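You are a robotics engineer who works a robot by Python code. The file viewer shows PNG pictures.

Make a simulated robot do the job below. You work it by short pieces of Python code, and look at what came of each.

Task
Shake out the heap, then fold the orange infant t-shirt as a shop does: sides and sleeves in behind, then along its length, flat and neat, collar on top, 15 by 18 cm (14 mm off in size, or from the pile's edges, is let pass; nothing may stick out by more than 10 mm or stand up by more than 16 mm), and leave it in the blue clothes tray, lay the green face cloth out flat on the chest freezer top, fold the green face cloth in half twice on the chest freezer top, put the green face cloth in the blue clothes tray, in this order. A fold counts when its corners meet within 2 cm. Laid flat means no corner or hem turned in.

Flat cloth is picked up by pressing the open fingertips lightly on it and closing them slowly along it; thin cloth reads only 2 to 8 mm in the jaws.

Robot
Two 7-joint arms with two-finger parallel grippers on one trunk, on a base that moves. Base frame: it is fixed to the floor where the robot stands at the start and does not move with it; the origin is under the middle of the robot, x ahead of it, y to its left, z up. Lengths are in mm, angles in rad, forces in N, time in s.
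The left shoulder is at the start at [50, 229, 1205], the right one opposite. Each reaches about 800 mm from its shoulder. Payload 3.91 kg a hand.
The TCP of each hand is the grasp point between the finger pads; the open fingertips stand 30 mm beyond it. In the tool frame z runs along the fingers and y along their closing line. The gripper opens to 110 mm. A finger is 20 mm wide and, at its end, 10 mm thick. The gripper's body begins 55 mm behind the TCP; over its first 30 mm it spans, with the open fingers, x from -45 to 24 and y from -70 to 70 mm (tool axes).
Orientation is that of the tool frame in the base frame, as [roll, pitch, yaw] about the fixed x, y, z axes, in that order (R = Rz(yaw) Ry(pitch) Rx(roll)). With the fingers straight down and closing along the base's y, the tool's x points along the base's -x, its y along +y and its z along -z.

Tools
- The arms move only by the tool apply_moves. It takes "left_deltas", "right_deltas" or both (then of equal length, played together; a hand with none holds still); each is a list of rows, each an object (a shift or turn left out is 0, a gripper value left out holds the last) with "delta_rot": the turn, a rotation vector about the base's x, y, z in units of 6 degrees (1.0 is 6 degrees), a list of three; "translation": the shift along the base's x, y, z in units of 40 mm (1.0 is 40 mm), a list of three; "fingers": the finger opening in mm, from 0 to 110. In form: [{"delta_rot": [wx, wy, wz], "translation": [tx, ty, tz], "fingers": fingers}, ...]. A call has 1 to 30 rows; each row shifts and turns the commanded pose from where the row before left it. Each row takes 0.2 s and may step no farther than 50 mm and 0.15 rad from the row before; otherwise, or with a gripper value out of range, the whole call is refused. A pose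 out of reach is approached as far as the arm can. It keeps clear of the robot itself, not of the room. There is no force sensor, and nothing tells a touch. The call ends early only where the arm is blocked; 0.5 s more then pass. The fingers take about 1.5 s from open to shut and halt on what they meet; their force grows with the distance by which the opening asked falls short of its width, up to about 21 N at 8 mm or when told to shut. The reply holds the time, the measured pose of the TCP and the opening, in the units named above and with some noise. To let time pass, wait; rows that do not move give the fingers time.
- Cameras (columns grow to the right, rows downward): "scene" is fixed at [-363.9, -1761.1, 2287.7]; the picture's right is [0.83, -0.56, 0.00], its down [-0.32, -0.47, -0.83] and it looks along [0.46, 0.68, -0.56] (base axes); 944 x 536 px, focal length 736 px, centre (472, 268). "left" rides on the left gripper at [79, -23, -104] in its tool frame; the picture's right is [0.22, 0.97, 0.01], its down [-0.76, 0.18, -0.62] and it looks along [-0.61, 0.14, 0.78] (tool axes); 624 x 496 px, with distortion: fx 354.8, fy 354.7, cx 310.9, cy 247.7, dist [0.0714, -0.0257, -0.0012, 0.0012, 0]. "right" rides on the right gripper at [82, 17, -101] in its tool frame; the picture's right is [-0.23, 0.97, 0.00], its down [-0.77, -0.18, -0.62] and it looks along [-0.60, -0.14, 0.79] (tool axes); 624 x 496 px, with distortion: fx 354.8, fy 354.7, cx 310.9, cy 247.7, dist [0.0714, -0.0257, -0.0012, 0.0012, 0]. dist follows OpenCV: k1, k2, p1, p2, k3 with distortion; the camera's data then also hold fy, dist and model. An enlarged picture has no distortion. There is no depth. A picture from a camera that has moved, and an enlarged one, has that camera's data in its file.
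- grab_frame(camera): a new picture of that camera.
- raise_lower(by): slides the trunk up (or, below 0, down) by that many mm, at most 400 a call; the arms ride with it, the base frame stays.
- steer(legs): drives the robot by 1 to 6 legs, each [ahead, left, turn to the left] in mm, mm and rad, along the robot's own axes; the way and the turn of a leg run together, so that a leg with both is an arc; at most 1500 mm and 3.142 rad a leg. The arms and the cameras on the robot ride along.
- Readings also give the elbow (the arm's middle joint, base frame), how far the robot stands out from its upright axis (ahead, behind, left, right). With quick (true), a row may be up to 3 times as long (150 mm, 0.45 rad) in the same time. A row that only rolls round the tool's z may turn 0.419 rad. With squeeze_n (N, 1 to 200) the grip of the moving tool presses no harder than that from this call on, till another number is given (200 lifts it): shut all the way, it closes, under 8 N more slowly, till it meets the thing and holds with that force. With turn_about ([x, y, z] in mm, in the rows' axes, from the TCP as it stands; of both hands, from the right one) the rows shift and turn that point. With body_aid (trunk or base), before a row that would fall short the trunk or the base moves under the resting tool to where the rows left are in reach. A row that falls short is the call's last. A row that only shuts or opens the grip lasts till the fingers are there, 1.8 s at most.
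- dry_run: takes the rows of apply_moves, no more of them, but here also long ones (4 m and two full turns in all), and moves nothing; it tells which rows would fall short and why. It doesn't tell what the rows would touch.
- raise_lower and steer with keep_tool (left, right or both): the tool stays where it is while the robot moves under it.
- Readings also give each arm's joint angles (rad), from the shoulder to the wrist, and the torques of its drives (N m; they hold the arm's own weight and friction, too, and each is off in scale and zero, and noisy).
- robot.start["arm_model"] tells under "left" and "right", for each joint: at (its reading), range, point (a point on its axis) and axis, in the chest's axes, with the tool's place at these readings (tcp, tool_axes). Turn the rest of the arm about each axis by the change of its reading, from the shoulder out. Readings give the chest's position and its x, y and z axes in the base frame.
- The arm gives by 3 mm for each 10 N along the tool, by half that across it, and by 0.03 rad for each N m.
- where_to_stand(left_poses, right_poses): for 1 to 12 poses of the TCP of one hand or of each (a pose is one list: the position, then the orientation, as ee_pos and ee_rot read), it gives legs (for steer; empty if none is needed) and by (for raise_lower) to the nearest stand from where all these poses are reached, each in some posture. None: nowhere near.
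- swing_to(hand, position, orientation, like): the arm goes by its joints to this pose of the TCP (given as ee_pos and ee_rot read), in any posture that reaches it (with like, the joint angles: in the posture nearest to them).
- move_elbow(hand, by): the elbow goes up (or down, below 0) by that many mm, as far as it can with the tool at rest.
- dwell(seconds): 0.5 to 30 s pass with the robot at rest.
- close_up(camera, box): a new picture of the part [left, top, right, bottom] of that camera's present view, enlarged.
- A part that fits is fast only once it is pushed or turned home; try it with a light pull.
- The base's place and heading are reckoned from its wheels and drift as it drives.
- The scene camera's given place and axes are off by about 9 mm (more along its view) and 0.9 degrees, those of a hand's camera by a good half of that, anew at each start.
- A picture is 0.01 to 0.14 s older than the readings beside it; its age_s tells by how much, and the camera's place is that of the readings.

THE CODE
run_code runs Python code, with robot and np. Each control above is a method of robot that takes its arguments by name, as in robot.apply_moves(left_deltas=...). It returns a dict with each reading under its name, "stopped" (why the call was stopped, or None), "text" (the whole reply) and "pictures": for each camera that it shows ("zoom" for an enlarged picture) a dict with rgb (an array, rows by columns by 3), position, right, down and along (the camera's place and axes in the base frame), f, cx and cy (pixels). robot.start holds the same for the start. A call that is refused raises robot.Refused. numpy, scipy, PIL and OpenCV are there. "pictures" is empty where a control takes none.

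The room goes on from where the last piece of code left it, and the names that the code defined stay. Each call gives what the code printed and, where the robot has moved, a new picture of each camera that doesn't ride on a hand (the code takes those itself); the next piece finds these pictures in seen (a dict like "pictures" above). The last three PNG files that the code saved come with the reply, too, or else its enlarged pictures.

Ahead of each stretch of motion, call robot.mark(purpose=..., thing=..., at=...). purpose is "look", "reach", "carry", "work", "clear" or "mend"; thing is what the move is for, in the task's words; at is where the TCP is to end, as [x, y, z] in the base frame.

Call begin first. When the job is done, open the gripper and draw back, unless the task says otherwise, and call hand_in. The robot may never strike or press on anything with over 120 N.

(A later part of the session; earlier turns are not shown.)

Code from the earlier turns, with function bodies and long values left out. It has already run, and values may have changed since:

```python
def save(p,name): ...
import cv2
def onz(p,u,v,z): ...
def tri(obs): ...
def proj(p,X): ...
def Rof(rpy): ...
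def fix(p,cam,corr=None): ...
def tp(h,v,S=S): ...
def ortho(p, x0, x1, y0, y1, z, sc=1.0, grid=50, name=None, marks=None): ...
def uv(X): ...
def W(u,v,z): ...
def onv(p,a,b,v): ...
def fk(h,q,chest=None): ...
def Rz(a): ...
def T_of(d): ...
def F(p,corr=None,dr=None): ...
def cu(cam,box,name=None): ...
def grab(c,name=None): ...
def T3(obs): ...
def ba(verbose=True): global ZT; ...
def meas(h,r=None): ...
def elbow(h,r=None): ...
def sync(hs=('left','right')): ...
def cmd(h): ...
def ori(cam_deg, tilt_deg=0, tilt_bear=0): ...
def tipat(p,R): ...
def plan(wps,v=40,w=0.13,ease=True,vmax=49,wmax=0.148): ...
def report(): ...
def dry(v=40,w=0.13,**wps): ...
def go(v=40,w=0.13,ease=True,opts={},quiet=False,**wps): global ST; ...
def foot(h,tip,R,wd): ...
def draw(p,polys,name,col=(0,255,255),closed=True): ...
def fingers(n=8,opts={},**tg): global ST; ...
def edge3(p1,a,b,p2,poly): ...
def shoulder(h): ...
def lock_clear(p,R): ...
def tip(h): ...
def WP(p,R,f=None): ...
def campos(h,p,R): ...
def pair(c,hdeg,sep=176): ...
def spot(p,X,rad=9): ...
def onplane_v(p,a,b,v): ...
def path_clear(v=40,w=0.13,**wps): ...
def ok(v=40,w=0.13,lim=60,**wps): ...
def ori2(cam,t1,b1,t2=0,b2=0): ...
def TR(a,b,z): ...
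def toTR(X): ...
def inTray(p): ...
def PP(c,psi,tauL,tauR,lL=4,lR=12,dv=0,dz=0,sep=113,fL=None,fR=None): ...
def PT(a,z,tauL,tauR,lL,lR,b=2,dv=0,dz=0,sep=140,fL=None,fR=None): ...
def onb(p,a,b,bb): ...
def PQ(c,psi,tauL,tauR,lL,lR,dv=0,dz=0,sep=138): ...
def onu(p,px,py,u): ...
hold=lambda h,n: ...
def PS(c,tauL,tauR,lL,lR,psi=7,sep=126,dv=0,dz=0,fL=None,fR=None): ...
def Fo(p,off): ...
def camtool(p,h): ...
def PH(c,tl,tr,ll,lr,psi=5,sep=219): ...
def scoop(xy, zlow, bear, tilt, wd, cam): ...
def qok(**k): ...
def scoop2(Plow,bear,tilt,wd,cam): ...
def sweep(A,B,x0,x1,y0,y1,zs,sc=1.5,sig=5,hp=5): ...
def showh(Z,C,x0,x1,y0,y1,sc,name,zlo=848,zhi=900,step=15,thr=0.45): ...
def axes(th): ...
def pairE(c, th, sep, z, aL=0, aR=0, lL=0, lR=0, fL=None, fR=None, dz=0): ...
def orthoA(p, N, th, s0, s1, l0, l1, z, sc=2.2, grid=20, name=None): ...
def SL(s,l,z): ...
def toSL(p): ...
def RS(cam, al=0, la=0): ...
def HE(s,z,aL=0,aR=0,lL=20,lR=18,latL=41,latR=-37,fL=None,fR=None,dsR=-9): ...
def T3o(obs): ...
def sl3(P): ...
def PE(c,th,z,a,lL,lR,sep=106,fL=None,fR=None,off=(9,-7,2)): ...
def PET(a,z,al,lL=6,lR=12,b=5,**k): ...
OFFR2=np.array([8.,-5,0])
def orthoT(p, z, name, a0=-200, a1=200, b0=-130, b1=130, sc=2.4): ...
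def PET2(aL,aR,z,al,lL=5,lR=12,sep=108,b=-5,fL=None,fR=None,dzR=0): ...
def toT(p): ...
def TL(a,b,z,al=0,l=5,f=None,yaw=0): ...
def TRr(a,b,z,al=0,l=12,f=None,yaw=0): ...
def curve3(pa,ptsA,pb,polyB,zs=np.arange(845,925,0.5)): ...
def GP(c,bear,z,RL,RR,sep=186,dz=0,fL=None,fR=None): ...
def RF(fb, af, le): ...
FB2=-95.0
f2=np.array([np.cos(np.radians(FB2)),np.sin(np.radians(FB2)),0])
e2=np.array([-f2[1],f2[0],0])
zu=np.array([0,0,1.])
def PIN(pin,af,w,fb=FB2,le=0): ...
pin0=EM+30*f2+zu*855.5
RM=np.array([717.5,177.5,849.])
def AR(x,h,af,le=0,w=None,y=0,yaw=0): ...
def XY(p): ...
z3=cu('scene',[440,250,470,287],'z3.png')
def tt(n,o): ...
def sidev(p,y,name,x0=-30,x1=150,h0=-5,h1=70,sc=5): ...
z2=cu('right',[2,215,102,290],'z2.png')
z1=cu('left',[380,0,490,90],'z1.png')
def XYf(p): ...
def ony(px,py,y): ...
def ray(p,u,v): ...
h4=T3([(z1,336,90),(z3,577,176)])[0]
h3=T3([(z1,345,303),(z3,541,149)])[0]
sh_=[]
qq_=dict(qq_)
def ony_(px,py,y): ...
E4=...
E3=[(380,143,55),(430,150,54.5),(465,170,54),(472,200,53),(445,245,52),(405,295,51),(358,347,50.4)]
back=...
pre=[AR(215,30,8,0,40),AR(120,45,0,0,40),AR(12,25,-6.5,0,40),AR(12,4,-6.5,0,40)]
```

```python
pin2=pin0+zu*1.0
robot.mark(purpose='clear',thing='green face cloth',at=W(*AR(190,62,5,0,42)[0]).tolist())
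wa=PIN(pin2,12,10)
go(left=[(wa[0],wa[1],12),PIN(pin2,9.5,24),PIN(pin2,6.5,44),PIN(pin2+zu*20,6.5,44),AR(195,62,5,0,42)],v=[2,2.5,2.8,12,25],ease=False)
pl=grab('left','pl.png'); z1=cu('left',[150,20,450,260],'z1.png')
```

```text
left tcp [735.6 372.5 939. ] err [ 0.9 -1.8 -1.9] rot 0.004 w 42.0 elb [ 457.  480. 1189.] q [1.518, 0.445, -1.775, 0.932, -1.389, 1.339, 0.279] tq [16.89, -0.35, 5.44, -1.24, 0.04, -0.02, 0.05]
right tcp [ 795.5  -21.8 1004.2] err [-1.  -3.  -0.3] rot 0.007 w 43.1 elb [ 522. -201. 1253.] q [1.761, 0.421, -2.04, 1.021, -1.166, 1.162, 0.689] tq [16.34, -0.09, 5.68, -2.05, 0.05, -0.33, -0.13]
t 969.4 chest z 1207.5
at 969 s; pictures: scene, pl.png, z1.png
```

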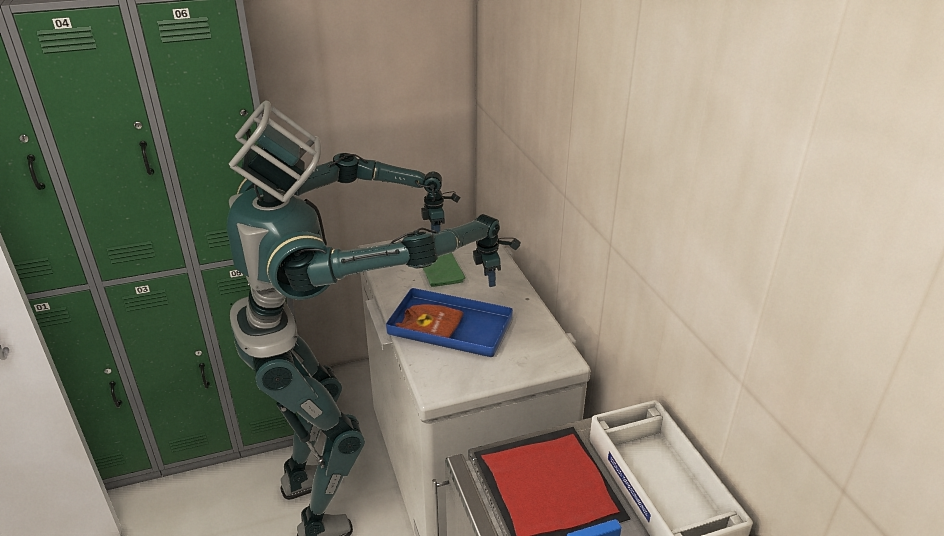

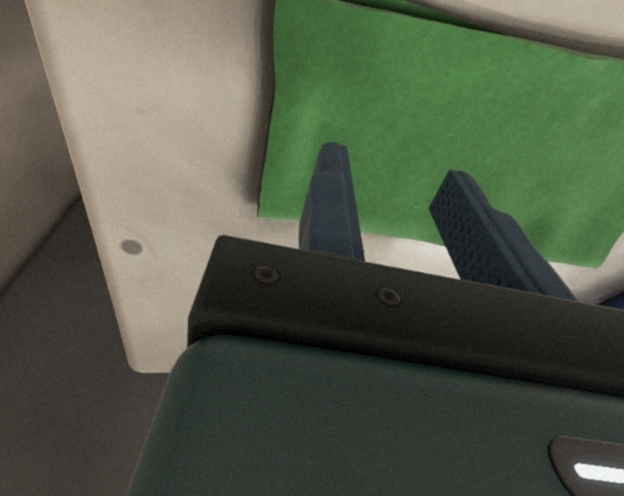

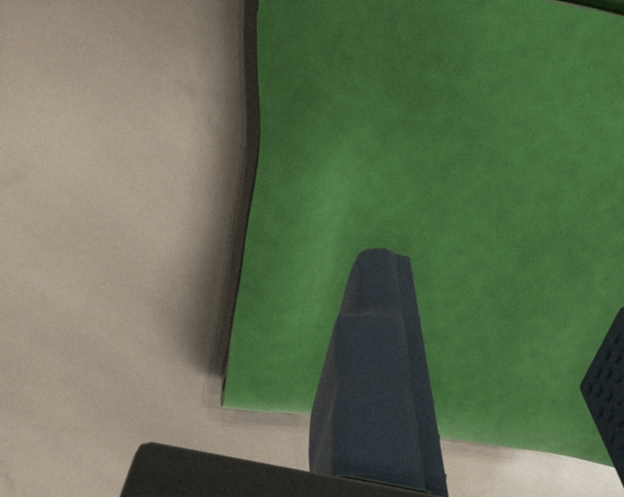

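```python
robot.mark(purpose='reach',thing='green face cloth',at=W(*AR(14,4,-6.5,0,40)[0]).tolist())
go(left=[AR(160,85,4,3,41),AR(120,92,2,4,40)],v=25)
pl=grab('left','pl.png'); z3=cu('scene',[425,255,470,292],'z3.png')
oi=ortho(F(pl),630,830,140,460,862,2.5,name='ol.png')
```

```text
left tcp [726.2 296.9 968.9] err [ 0.2 -1.4 -2. ] rot 0.003 w 40.0 elb [ 465.  464. 1215.] q [1.618, 0.387, -1.827, 1.143, -1.438, 1.295, 0.55] tq [16.01, -0.66, 5.93, -1.0, -0.07, -0.09, 0.13]
right tcp [ 795.6  -21.6 1004.3] err [-1.  -2.7 -0.2] rot 0.007 w 43.1 elb [ 522. -201. 1253.] q [1.763, 0.421, -2.04, 1.021, -1.164, 1.166, 0.689] tq [16.17, -0.05, 5.65, -2.09, 0.04, -0.31, -0.11]
t 970.9 chest z 1206.0
at 971 s; pictures: scene, pl.png, z3.png, ol.png
```

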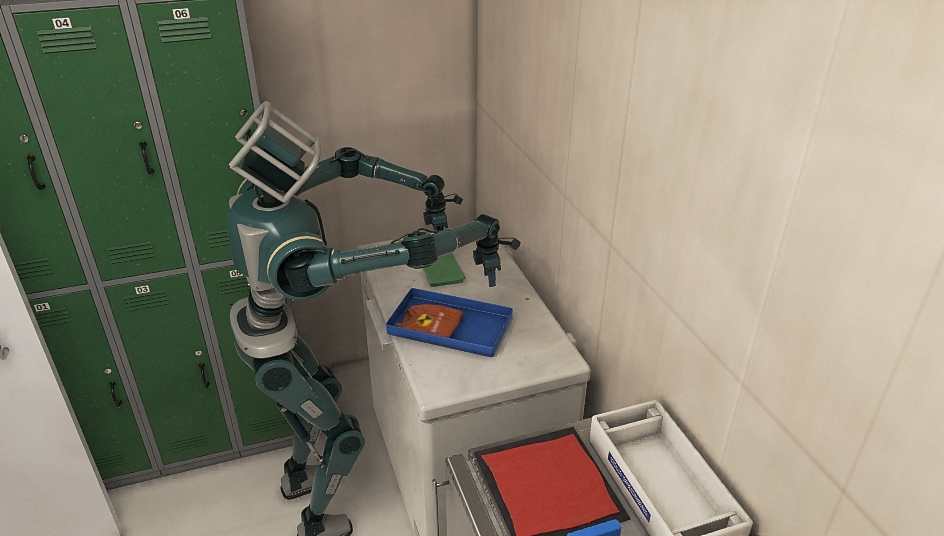

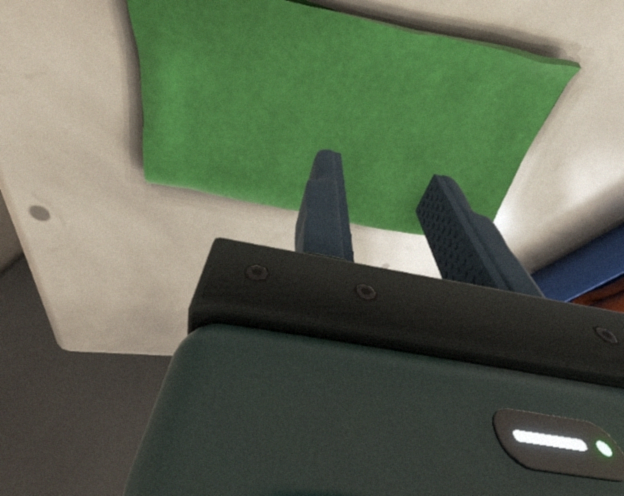

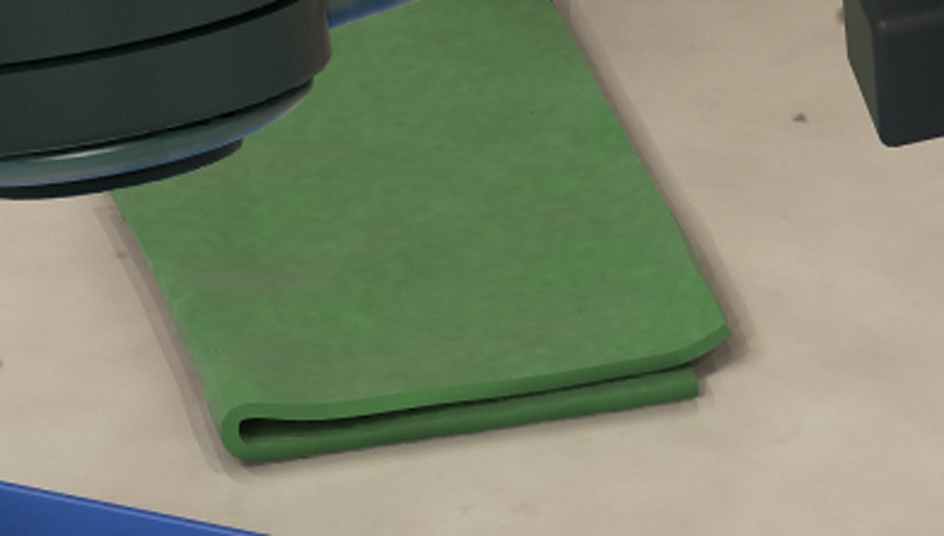

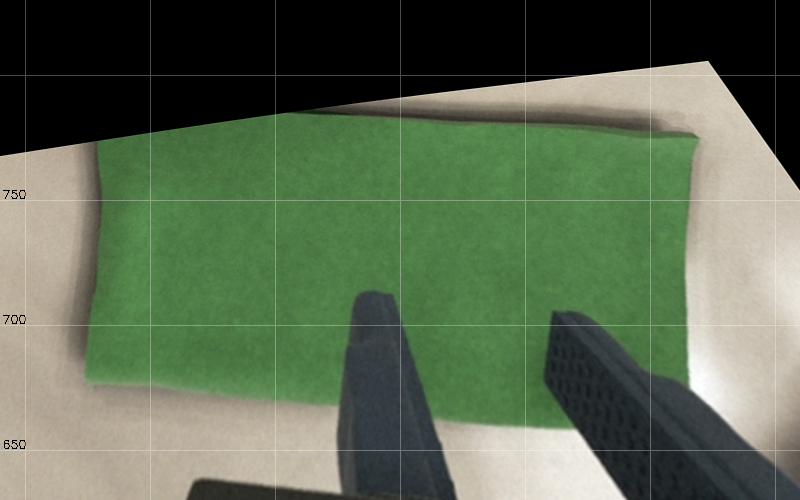

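```python
def PINr(x,h,af,w,y=0):   # inner (+v) pad edge at x,h; af<0 leans the fingers toward +v
    R=RF(FB2,af,0); c=R[:,1]*np.sign(R[:,1]@(-f2))
    return WP(RM-x*f2+y*e2+zu*h-c*w/2,R,w)
L_=[AR(50,62,-4,1,41),PINr(33,28,-6.5,41)]
print(qok(left=L_))
go(left=L_,v=28)
pl=grab('left','pl.png'); z3=cu('scene',[425,255,470,292],'z3.png')
```

```text
(True, 'locker clearance 92; 5 rows: every row is in reach ')
left tcp [718.9 185.  901.7] err [ 0.6 -1.7 -2.8] rot 0.005 w 40.0 elb [ 491.  343. 1175.] q [1.491, -0.016, -1.901, 0.834, -1.501, 1.346, 0.677] tq [16.88, 0.21, 4.47, -1.12, -0.28, -0.01, 0.14]
right tcp [ 795.6  -21.7 1004.3] err [-0.9 -2.8 -0.2] rot 0.007 w 43.1 elb [ 522. -201. 1253.] q [1.763, 0.421, -2.04, 1.023, -1.164, 1.166, 0.689] tq [16.05, -0.01, 5.72, -2.09, 0.06, -0.34, -0.14]
t 972.6 chest z 1206.0
at 973 s; pictures: scene, pl.png, z3.png
```

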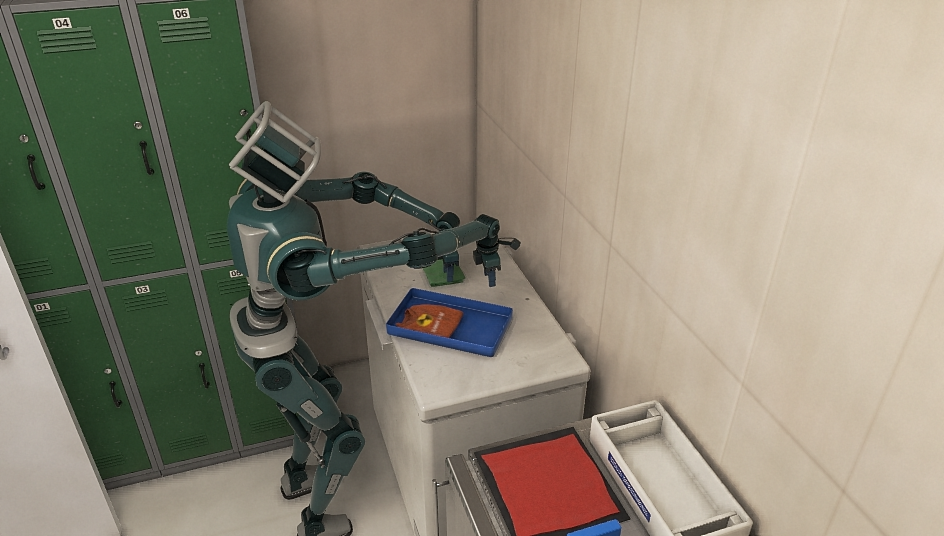

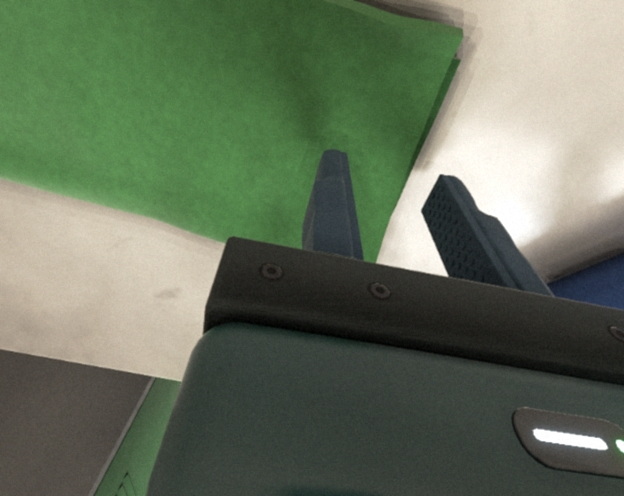

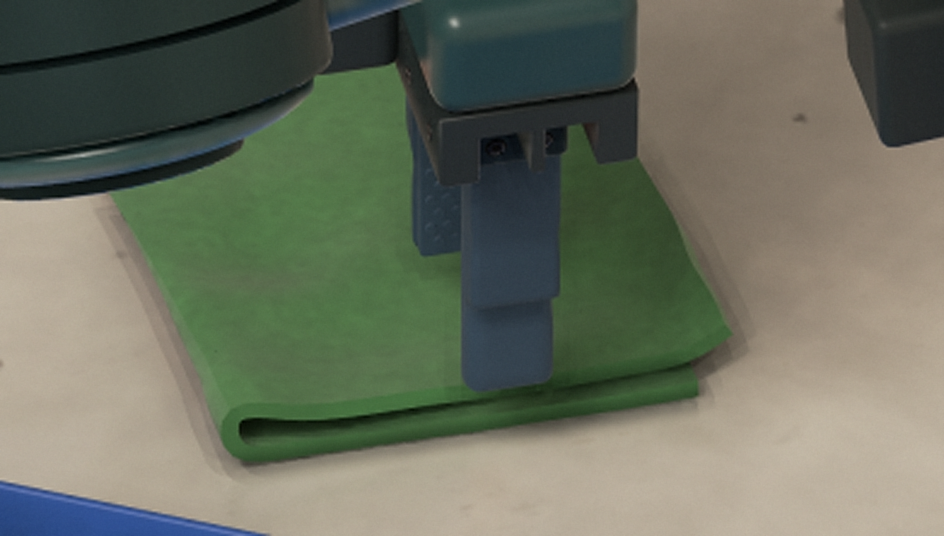

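```python
print('L2',XY(onz(F(pl),463,30,866)),'L1',XY(onz(F(pl),460,60,856)))
for px in [(440,105),(415,163),(395,210),(377,258)]: print(XY(onz(F(pl),*px,856)),XY(onz(F(pl),*px,862)))
for px in [(5,180),(130,213),(220,240)]: print('spine',XY(onz(F(pl),*px,858)))
z1=cu('left',[370,10,500,130],'z1.png')
```

```text
L2 [ 6.  59.2 17. ] L1 [ 0.  49.7  7. ]
[-0.2 33.   7. ] [ 1.4 34.3 13. ]
[-0.7  7.   7. ] [ 0.9  9.2 13. ]
[ -1.3 -19.1   7. ] [  0.3 -15.8  13. ]
[ -3.3 -51.3   7. ] [ -1.6 -46.9  13. ]
spine [204.3 -63.9   9. ]
spine [137.3 -64.    9. ]
spine [ 86.  -66.4   9. ]
at 973 s; pictures: z1.png
```

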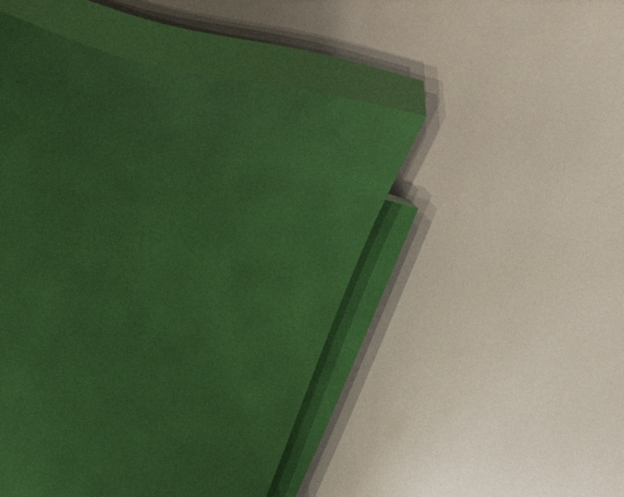

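```python
go(left=[PINr(33,6.8,-6.5,41,y=-1)],v=12)
robot.mark(purpose='work',thing='green face cloth',at=W(*PINr(33,5.5,-12,8)[0]).tolist())
go(left=[PINr(33,5.6,-6.5,38,y=-1),PINr(33,5.6,-7.5,30,y=-1),PINr(33,5.6,-9.5,21,y=-1)],v=1.3,ease=False)
pl=grab('left','pl.png'); z3=cu('scene',[425,255,470,292],'z3.png')
```

```text
left tcp [718.1 185.5 881.7] err [ 0.8 -1.3 -1.6] rot 0.005 w 40.0 elb [ 490.  340. 1163.] q [1.454, -0.026, -1.911, 0.806, -1.515, 1.314, 0.668] tq [16.28, -0.92, 3.92, -1.33, -0.16, 0.04, 0.15]
right tcp [ 795.6  -21.7 1004.2] err [-0.9 -2.8 -0.3] rot 0.007 w 43.1 elb [ 522. -201. 1253.] q [1.763, 0.421, -2.04, 1.023, -1.164, 1.166, 0.689] tq [16.33, 0.08, 5.7, -2.11, 0.05, -0.34, -0.12]
t 973.3 chest z 1206.0
left tcp [718.5 192.5 881. ] err [ 0.4 -2.7 -1.5] rot 0.006 w 20.0 elb [ 489.  335. 1163.] q [1.456, -0.044, -1.937, 0.785, -1.534, 1.339, 0.674] tq [15.71, 0.59, 3.58, -1.29, -0.23, 0.24, 0.15]
right tcp [ 795.4  -21.9 1004.4] err [-1.1 -3.  -0.1] rot 0.007 w 43.1 elb [ 522. -201. 1253.] q [1.763, 0.421, -2.04, 1.021, -1.164, 1.166, 0.689] tq [16.26, -0.12, 5.66, -2.08, 0.04, -0.33, -0.12]
t 975.2 chest z 1206.0
at 975 s; pictures: scene, pl.png, z3.png
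```

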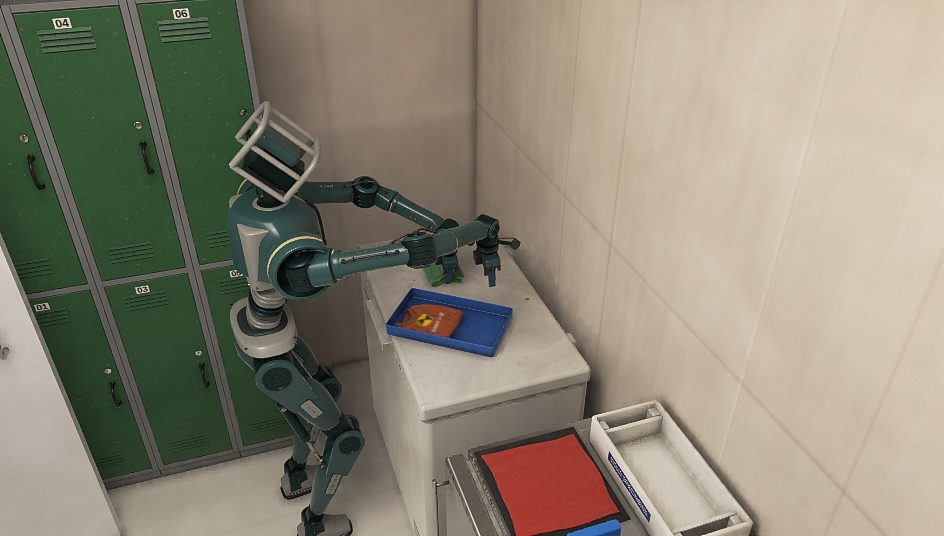

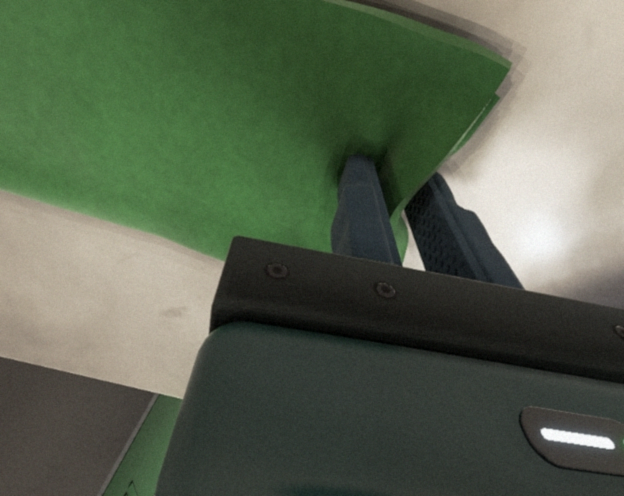

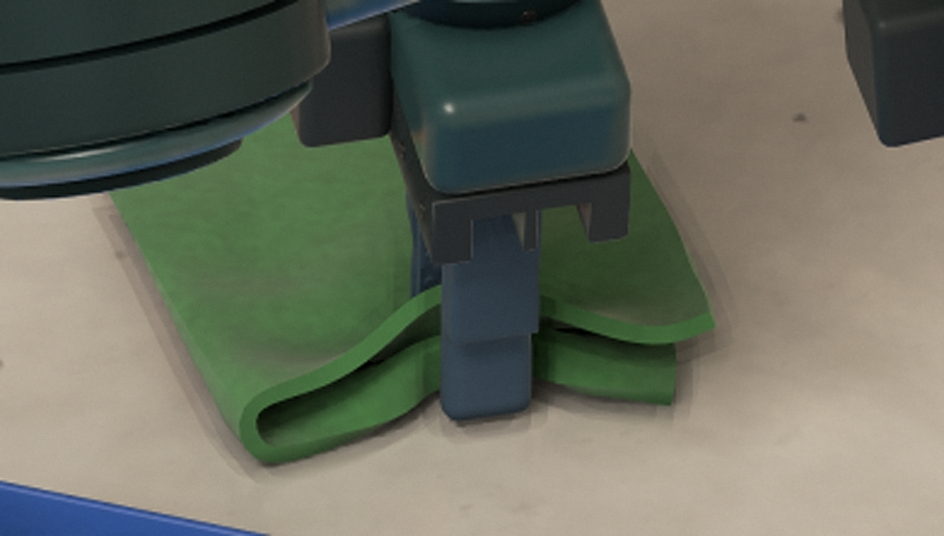

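```python
wpa=PINr(33,5.6,-11,13,y=-1); wpb=PINr(33,5.6,-12,6,y=-1)
go(left=[wpa,(wpb[0],wpb[1],5),(wpb[0],wpb[1],0)],v=1.3,ease=False,quiet=True)
fingers(2,left=0)
pl0=grab('left','pl0.png'); z3=cu('scene',[425,255,470,292],'z3.png'); print(XY(tip('left')))
```

```text
left tcp [719.3 199.3 881.3] err [ 0.7 -2.  -2. ] rot 0.007 w 6.8 elb [ 490.  334. 1165.] q [1.461, -0.049, -1.955, 0.785, -1.55, 1.353, 0.682] tq [15.45, -0.28, 3.58, -1.49, -0.3, 0.13, 0.1]
right tcp [ 795.4  -21.8 1004.4] err [-1.1 -2.9 -0.1] rot 0.007 w 43.1 elb [ 522. -201. 1253.] q [1.763, 0.421, -2.04, 1.021, -1.164, 1.166, 0.689] tq [16.26, -0.1, 5.69, -2.1, 0.03, -0.32, -0.13]
t 977.1 chest z 1206.0
[30.1 -1.   5. ]
at 977 s; pictures: scene, pl0.png, z3.png
```

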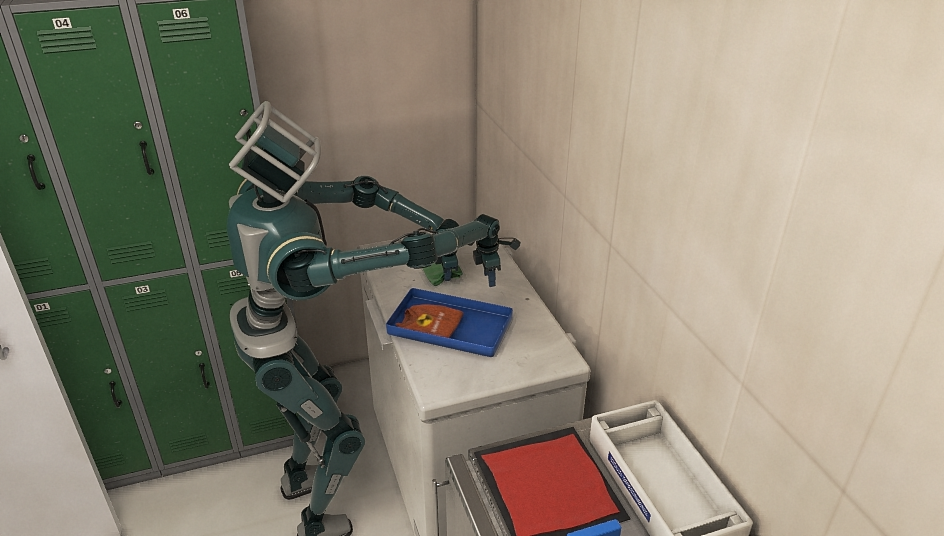

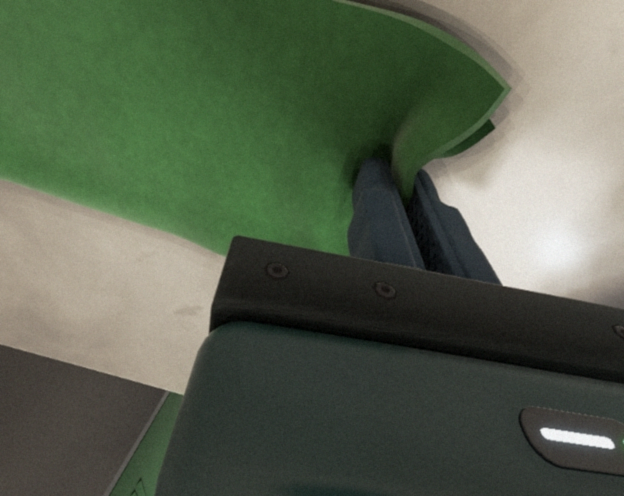

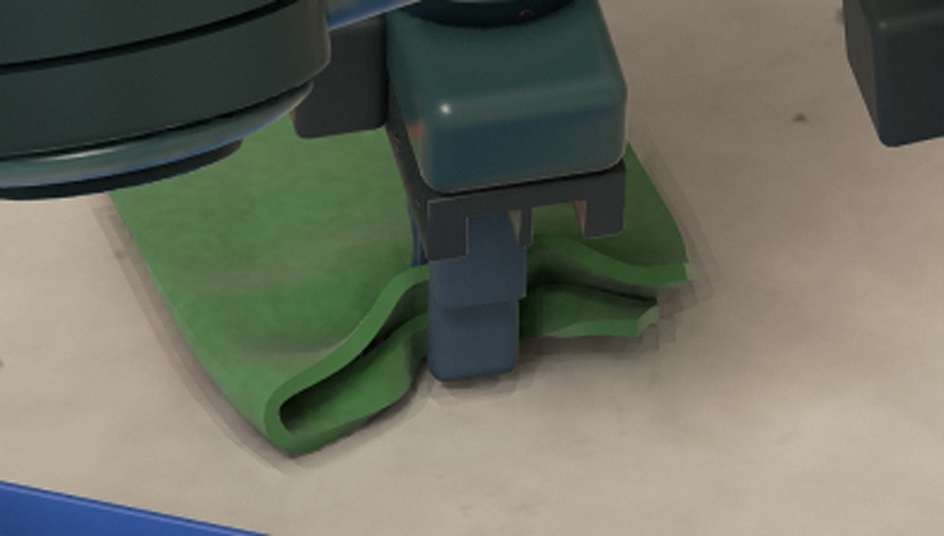

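```python
A3=[AR(45,32,-14,y=-1),AR(78,66,-9,y=-1),AR(121,86,3,2,y=-1.5),AR(151,78,15,4,y=-2),AR(178,57,26,6,y=-2.5),AR(198,42,32,8,y=-2.5)]
r_=qok(left=A3+[AR(216,34,32,8,y=-2.5),AR(252,42,32,9,y=-2.5)]); print(r_)
if r_[0]:
    robot.mark(purpose='work',thing='green face cloth',at=W(*AR(216,34,32,8,y=-2.5)[0]).tolist())
    go(left=A3,v=[14,14,14,14,11,10],w=0.08)
pl=grab('left','pl.png'); pr=grab('right','pr.png'); b=cu('scene',[415,235,485,290],'b.png')
```

```text
(True, 'locker clearance 70; 11 rows: every row is in reach ')
left tcp [730.3 389.8 913.9] err [ 0.6 -1.3 -2.3] rot 0.004 w 6.2 elb [ 421.  523. 1140.] q [1.314, 0.614, -1.531, 0.88, -1.084, 1.206, -0.084] tq [15.27, 0.89, 5.6, 0.08, 0.53, -0.01, 0.03]
right tcp [ 795.6  -21.7 1004.3] err [-0.9 -2.8 -0.2] rot 0.007 w 43.1 elb [ 522. -201. 1253.] q [1.763, 0.421, -2.04, 1.023, -1.164, 1.166, 0.689] tq [16.23, -0.25, 5.69, -2.14, 0.05, -0.32, -0.13]
t 981.5 chest z 1206.0
at 982 s; pictures: scene, pl.png, pr.png, b.png
```

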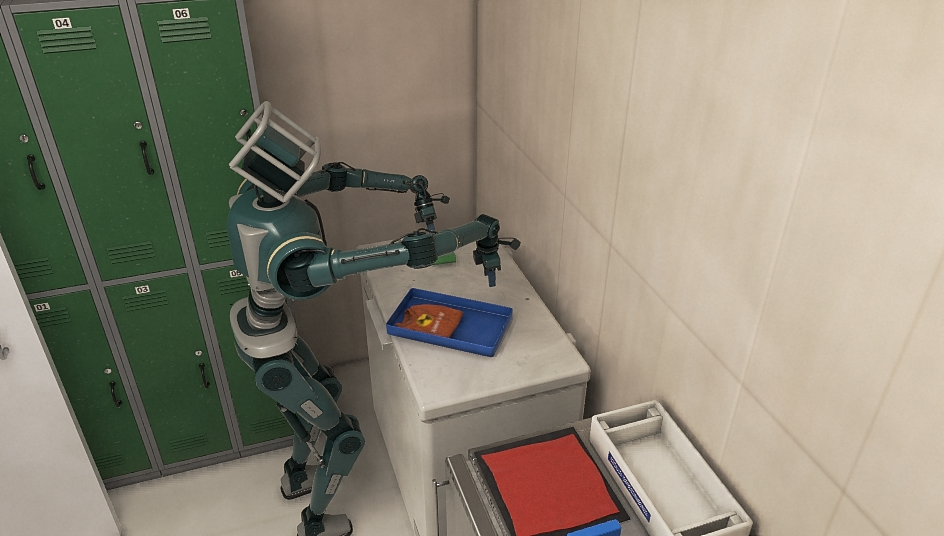

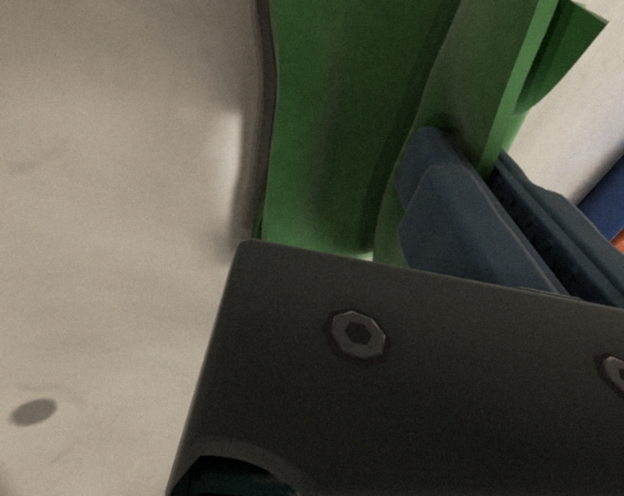

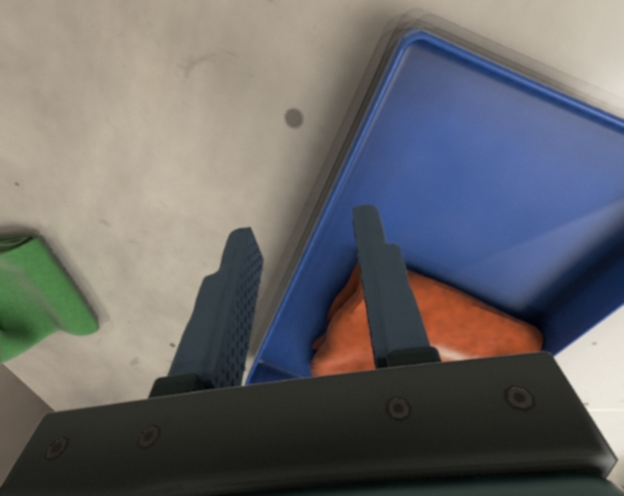

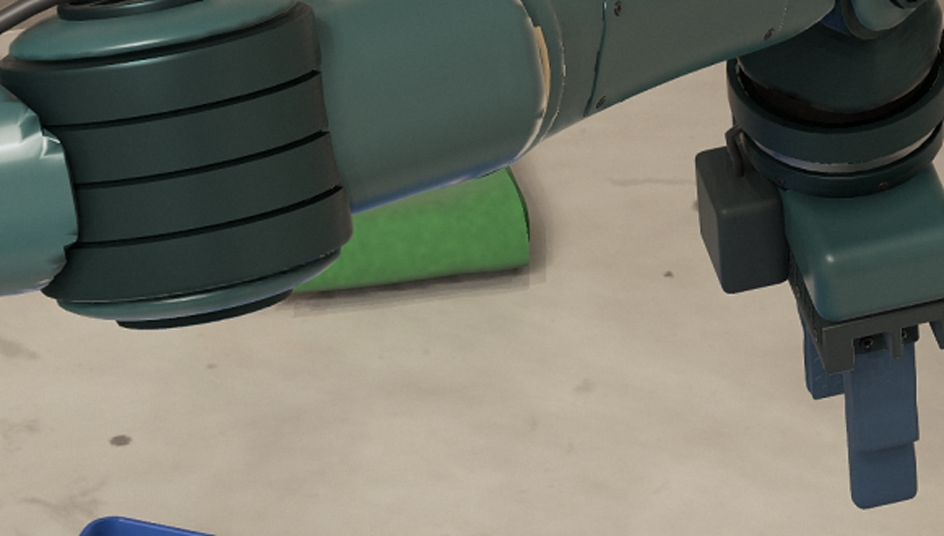

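```python
def camat(pic,h,wp):
    q=F(pic); p0,R0=meas(h); D=wp[1]@R0.T; q=dict(q)
    q['position']=np.array(wp[0])+D@(np.array(q['position'])-p0)
    for k in ('right','down','along'): q[k]=D@np.array(q[k])
    return q
def PX(x,y,h): return RM-x*f2+y*e2+zu*h
pts=np.array([PX(246,55,10),PX(205,55,45),PX(120,55,20),PX(246,-64,10),PX(120,-64,20),PX(198,0,42)])
for tp,af,le in [((745,200,965),-20,14),((745,230,955),-22,16),((760,220,960),-22,20),((735,245,950),-22,14),((775,235,950),-25,24)]:
    wp=WP(tp,RF(FB2,af,le),60); c_=camat(pr,'right',wp)
    print(tp,af,le,qok(right=[wp])[0],XY(c_['position']),proj(c_,pts).round().astype(int).tolist())
for px in [(606,22),(560,85),(520,112)]: print('left',XY(onz(F(pl),*px,866)))
for px in [(35,236),(98,327)]: print('right',XY(onz(Fo(pr,OFFR2),*px,866)))
for px in [(527,262),(310,291)]: print('scene',XY(onz(F(b),*px,854)))
for px in [(268,0),(276,90),(266,200)]: print('left end',XY(onz(F(pl),*px,862)))
```

```text
(745, 200, 965) -20 14 True [-44.1  82.3 243.9] [[125, 159], [125, 165], [234, 148], [170, 275], [269, 287], [159, 230]]
(745, 230, 955) -22 16 True [-18.8  75.2 233.3] [[150, 158], [151, 163], [268, 146], [191, 281], [298, 297], [184, 232]]
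(760, 220, 960) -22 20 True [-28.3  81.2 241.4] [[159, 186], [160, 191], [268, 178], [191, 303], [294, 321], [187, 256]]
(735, 245, 950) -22 14 True [ -4.3  68.7 226.5] [[150, 139], [152, 142], [276, 122], [195, 268], [308, 284], [188, 217]]
(775, 235, 950) -25 24 True [-19.   85.6 229.9] [[181, 208], [182, 214], [292, 206], [206, 328], [311, 356], [205, 281]]
left [91.  50.2 17. ]
left [101.6  24.4  17. ]
left [123.5  11.7  17. ]
right [104.5  58.1  17. ]
right [108.2 -57.9  17. ]
scene [127.8  56.    5. ]
scene [127.8 -24.7   5. ]
left end [250.3  29.7  13. ]
left end [245.2  10.4  13. ]
left end [243.7 -23.4  13. ]
at 982 s; pictures: scene
```

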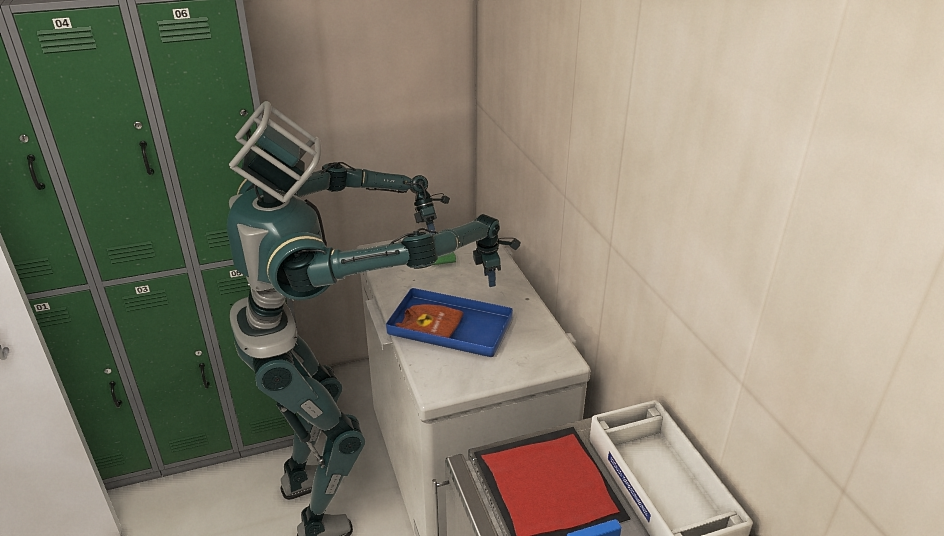

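```python
wp=WP((748,238,952),RF(FB2,-21,16),56)
print(qok(right=[wp]))
robot.mark(purpose='reach',thing='green face cloth',at=W(*wp[0]).tolist())
go(right=[wp],v=35)
pr=grab('right','pr.png'); z2=cu('right',[120,90,310,240],'z2.png'); b=cu('scene',[405,225,475,280],'b.png')
```

```text
(True, 'locker clearance 999; 8 rows: every row is in reach ')
left tcp [730.3 389.3 914. ] err [ 0.6 -1.8 -2.2] rot 0.005 w 6.2 elb [ 423.  523. 1141.] q [1.312, 0.611, -1.532, 0.876, -1.086, 1.203, -0.086] tq [15.69, 1.72, 5.25, 0.14, 0.45, -0.06, 0.08]
right tcp [737.8 225.6 978.8] err [-1.2 -2.6 -0.1] rot 0.004 w 56.1 elb [ 532.  -80. 1245.] q [1.721, 0.028, -2.053, 1.119, -1.363, 0.777, 1.258] tq [15.82, 1.41, 5.92, -2.21, -0.09, -0.54, -0.15]
t 984.3 chest z 1207.9
at 984 s; pictures: scene, pr.png, z2.png, b.png
```

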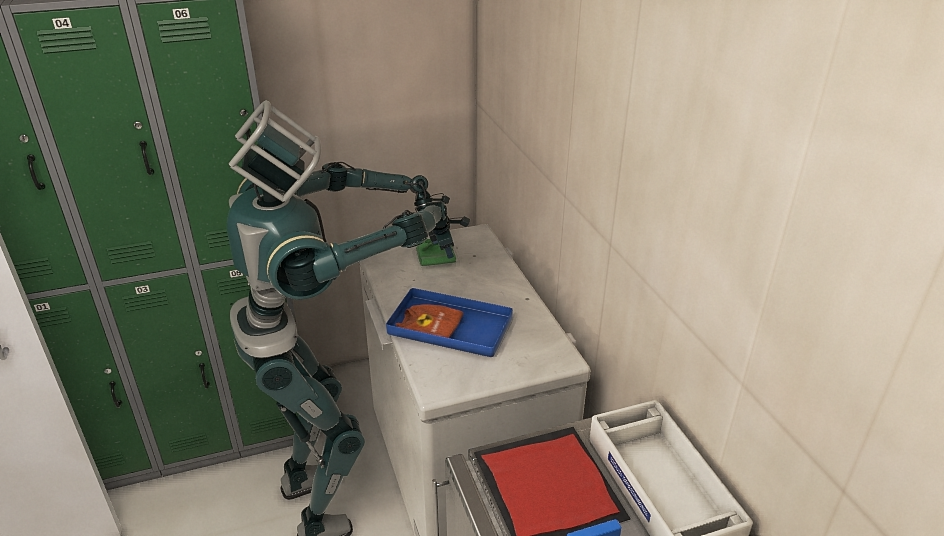

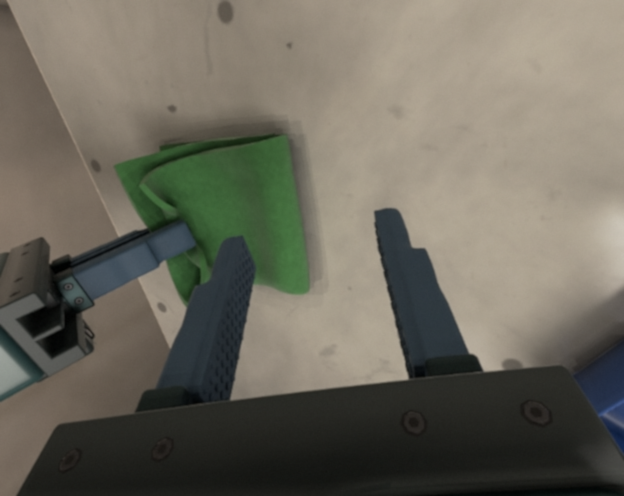

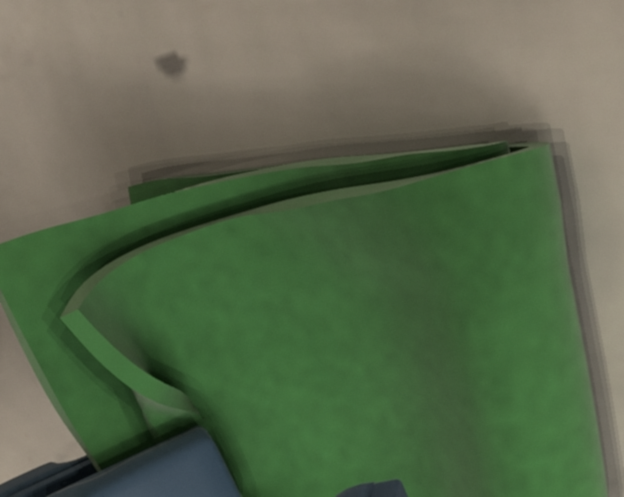

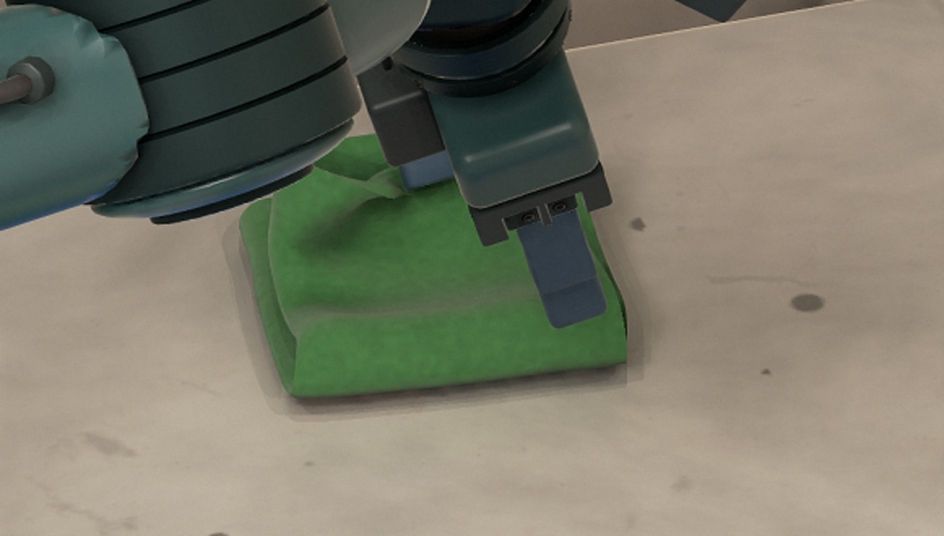

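```python
pl=grab('left'); z1=cu('left',[440,0,624,190],'z1.png'); z2=cu('right',[100,120,230,240],'z2.png'); z4=cu('right',[110,200,260,320],'z4.png')
tt('L4 corner',[('l',pl,606,22),('r',pr,140,185)])
for h in (7,14,30,45,55,65): print(h,'L1?',XY(onz(Fo(pr,OFFR2),161,148,849+h)),'L3?',XY(onz(Fo(pr,OFFR2),116,165,849+h)),'L4?',XY(onz(Fo(pr,OFFR2),140,185,849+h)))
for px in [(287,136),(300,210),(309,288)]: print('fold',XY(onz(Fo(pr,OFFR2),*px,862)))
print(XY(F(pl)['position']))
```

```text
L4 corner [203.   38.9  66.1] [1.4, 1.4]
7 L1? [238.1  58.    7. ] L3? [298.2  48.7   7. ] L4? [277.2  29.3   7. ]
14 L1? [230.5  58.4  14. ] L3? [288.7  49.4  14. ] L4? [268.4  30.6  14. ]
30 L1? [213.3  59.3  30. ] L3? [267.2  50.9  30. ] L4? [248.3  33.6  30. ]
45 L1? [197.   60.2  45. ] L3? [247.   52.4  45. ] L4? [229.5  36.4  45. ]
55 L1? [186.2  60.7  55. ] L3? [233.5  53.4  55. ] L4? [216.9  38.2  55. ]
65 L1? [175.4  61.3  65. ] L3? [220.   54.4  65. ] L4? [204.4  40.1  65. ]
fold [116.3  54.9  13. ]
fold [116.6   3.5  13. ]
fold [121.1 -61.5  13. ]
[297.7  26.8 108. ]
at 984 s; pictures: z1.png, z2.png, z4.png
```

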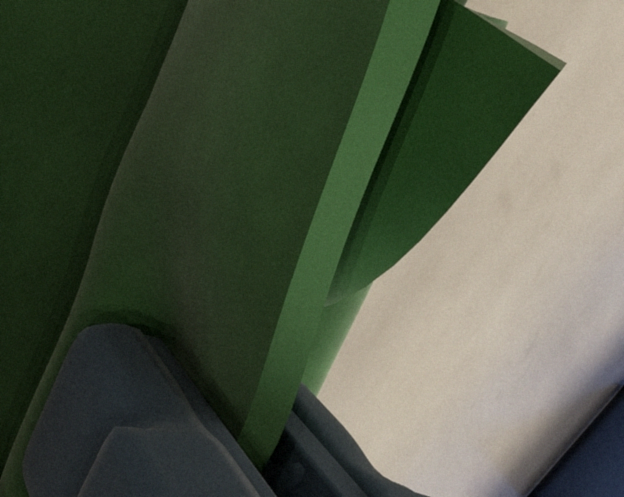

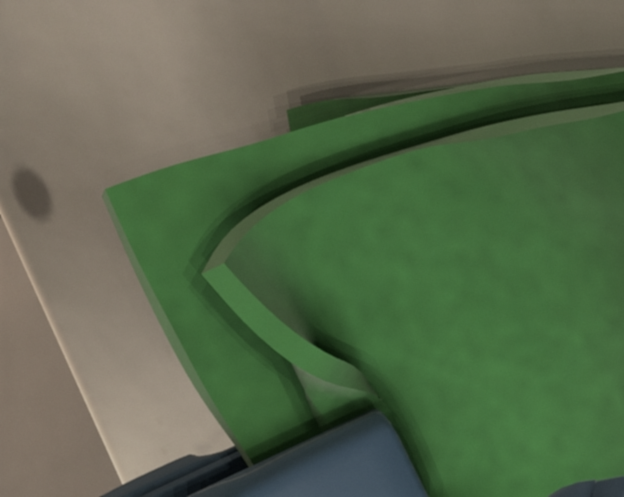

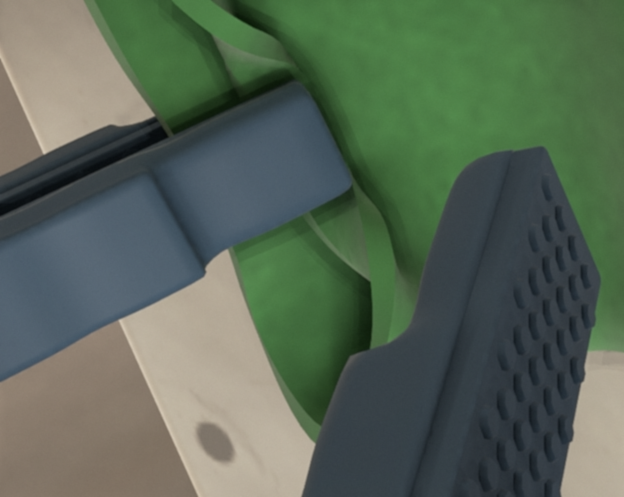

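```python
robot.mark(purpose='work',thing='green face cloth',at=W(*AR(211,38,34,8,y=-2)[0]).tolist())
go(left=[AR(211,38,34,8,y=-2)],v=5)
pl=grab('left','pl.png'); pr=grab('right'); z2=cu('right',[90,110,320,310],'z2.png'); b=cu('scene',[405,225,475,280],'b.png')
```

```text
left tcp [732.2 402.8 909.8] err [ 0.8 -2.1 -1.8] rot 0.008 w 6.2 elb [ 424.  519. 1136.] q [1.293, 0.595, -1.506, 0.787, -1.051, 1.243, -0.161] tq [16.34, 2.14, 4.79, 0.27, 0.4, -0.11, 0.13]
right tcp [738.  225.2 978.9] err [-1.  -2.9  0. ] rot 0.004 w 56.1 elb [ 532.  -80. 1245.] q [1.721, 0.028, -2.053, 1.119, -1.363, 0.777, 1.258] tq [15.46, 0.96, 5.94, -2.21, -0.09, -0.57, -0.13]
t 985.4 chest z 1207.9
at 986 s; pictures: scene, pl.png, z2.png, b.png
```

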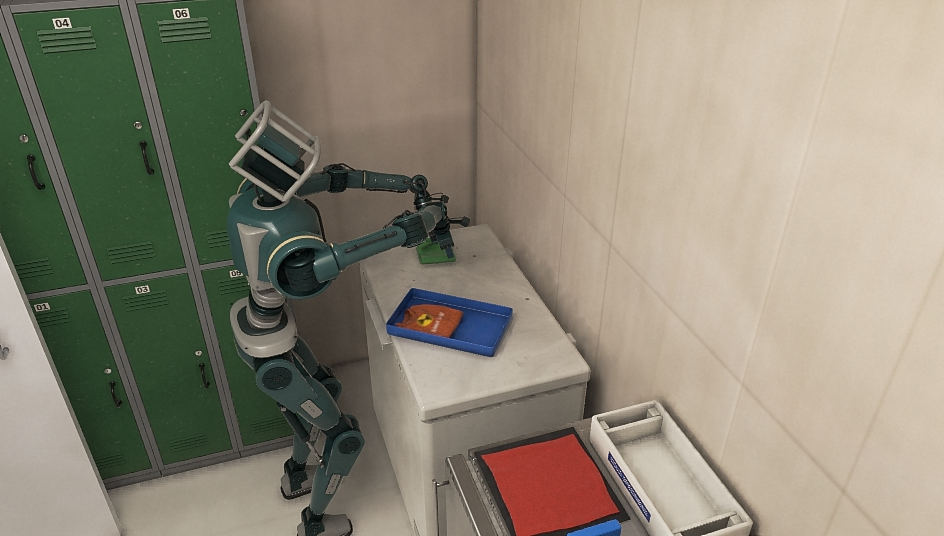

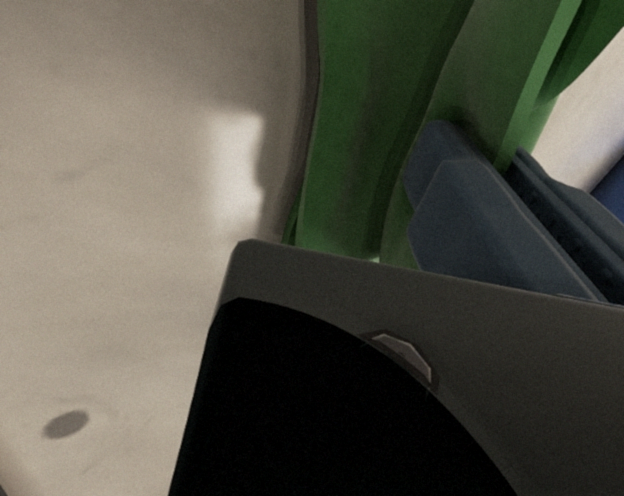

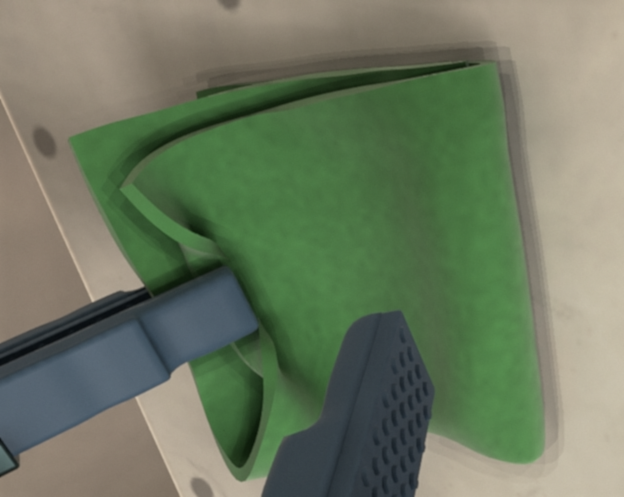

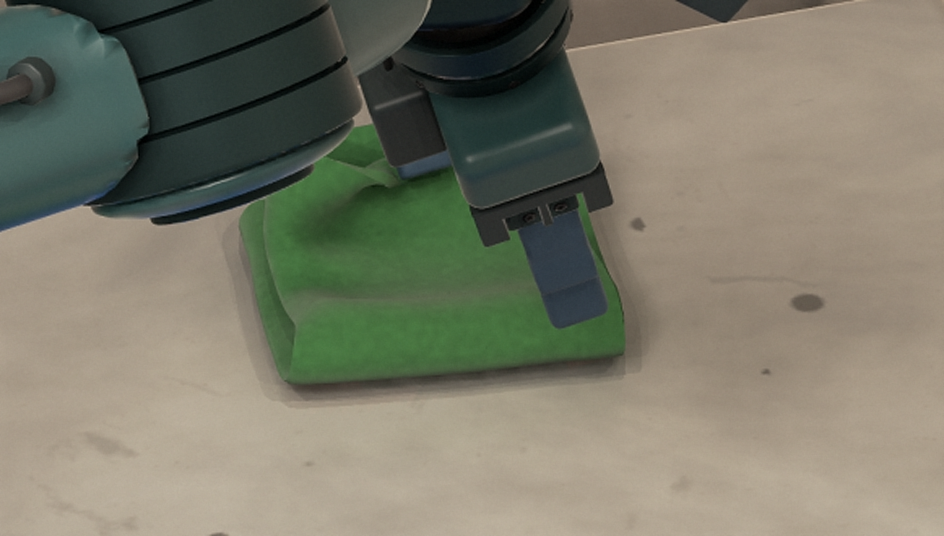

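```python
q2=Fo(z2,OFFR2)
print('L1',XY(onz(q2,197,92,855)))
for px in [(497,64),(520,240),(544,430)]: print('fold',XY(onz(q2,*px,862)))
print('left upper fingertip corners',XY(onz(q2,229,266,849+38)),XY(onz(q2,259,330,849+36)),'told',XY(meas('left')[0]+30*meas('left')[1][:,2]))
rel=[AR(212,37,34,8,18,y=-2),AR(232,35.5,32,8,21,y=-2),AR(262,37,28,9,24,y=-2),AR(275,70,18,12,30,y=6),AR(258,112,6,14,40,y=22)]
print(qok(left=rel)); c_=camat(pl,'left',rel[-1]); print(XY(c_['position']),proj(c_,pts).round().astype(int).tolist())
```

```text
L1 [240.6  59.5   6. ]
fold [120.6  55.5  13. ]
fold [123.9   5.9  13. ]
fold [128.3 -57.5  13. ]
left upper fingertip corners [215.    8.5  38. ] [213.  -14.1  36. ] told [209.2  -0.9  36.1]
(True, 'locker clearance 63; 6 rows: every row is in reach ')
[320.6  34.4 214.3] [[404, 55], [515, 74], [618, 106], [345, 256], [517, 285], [473, 190]]
at 986 s; pictures: scene
```

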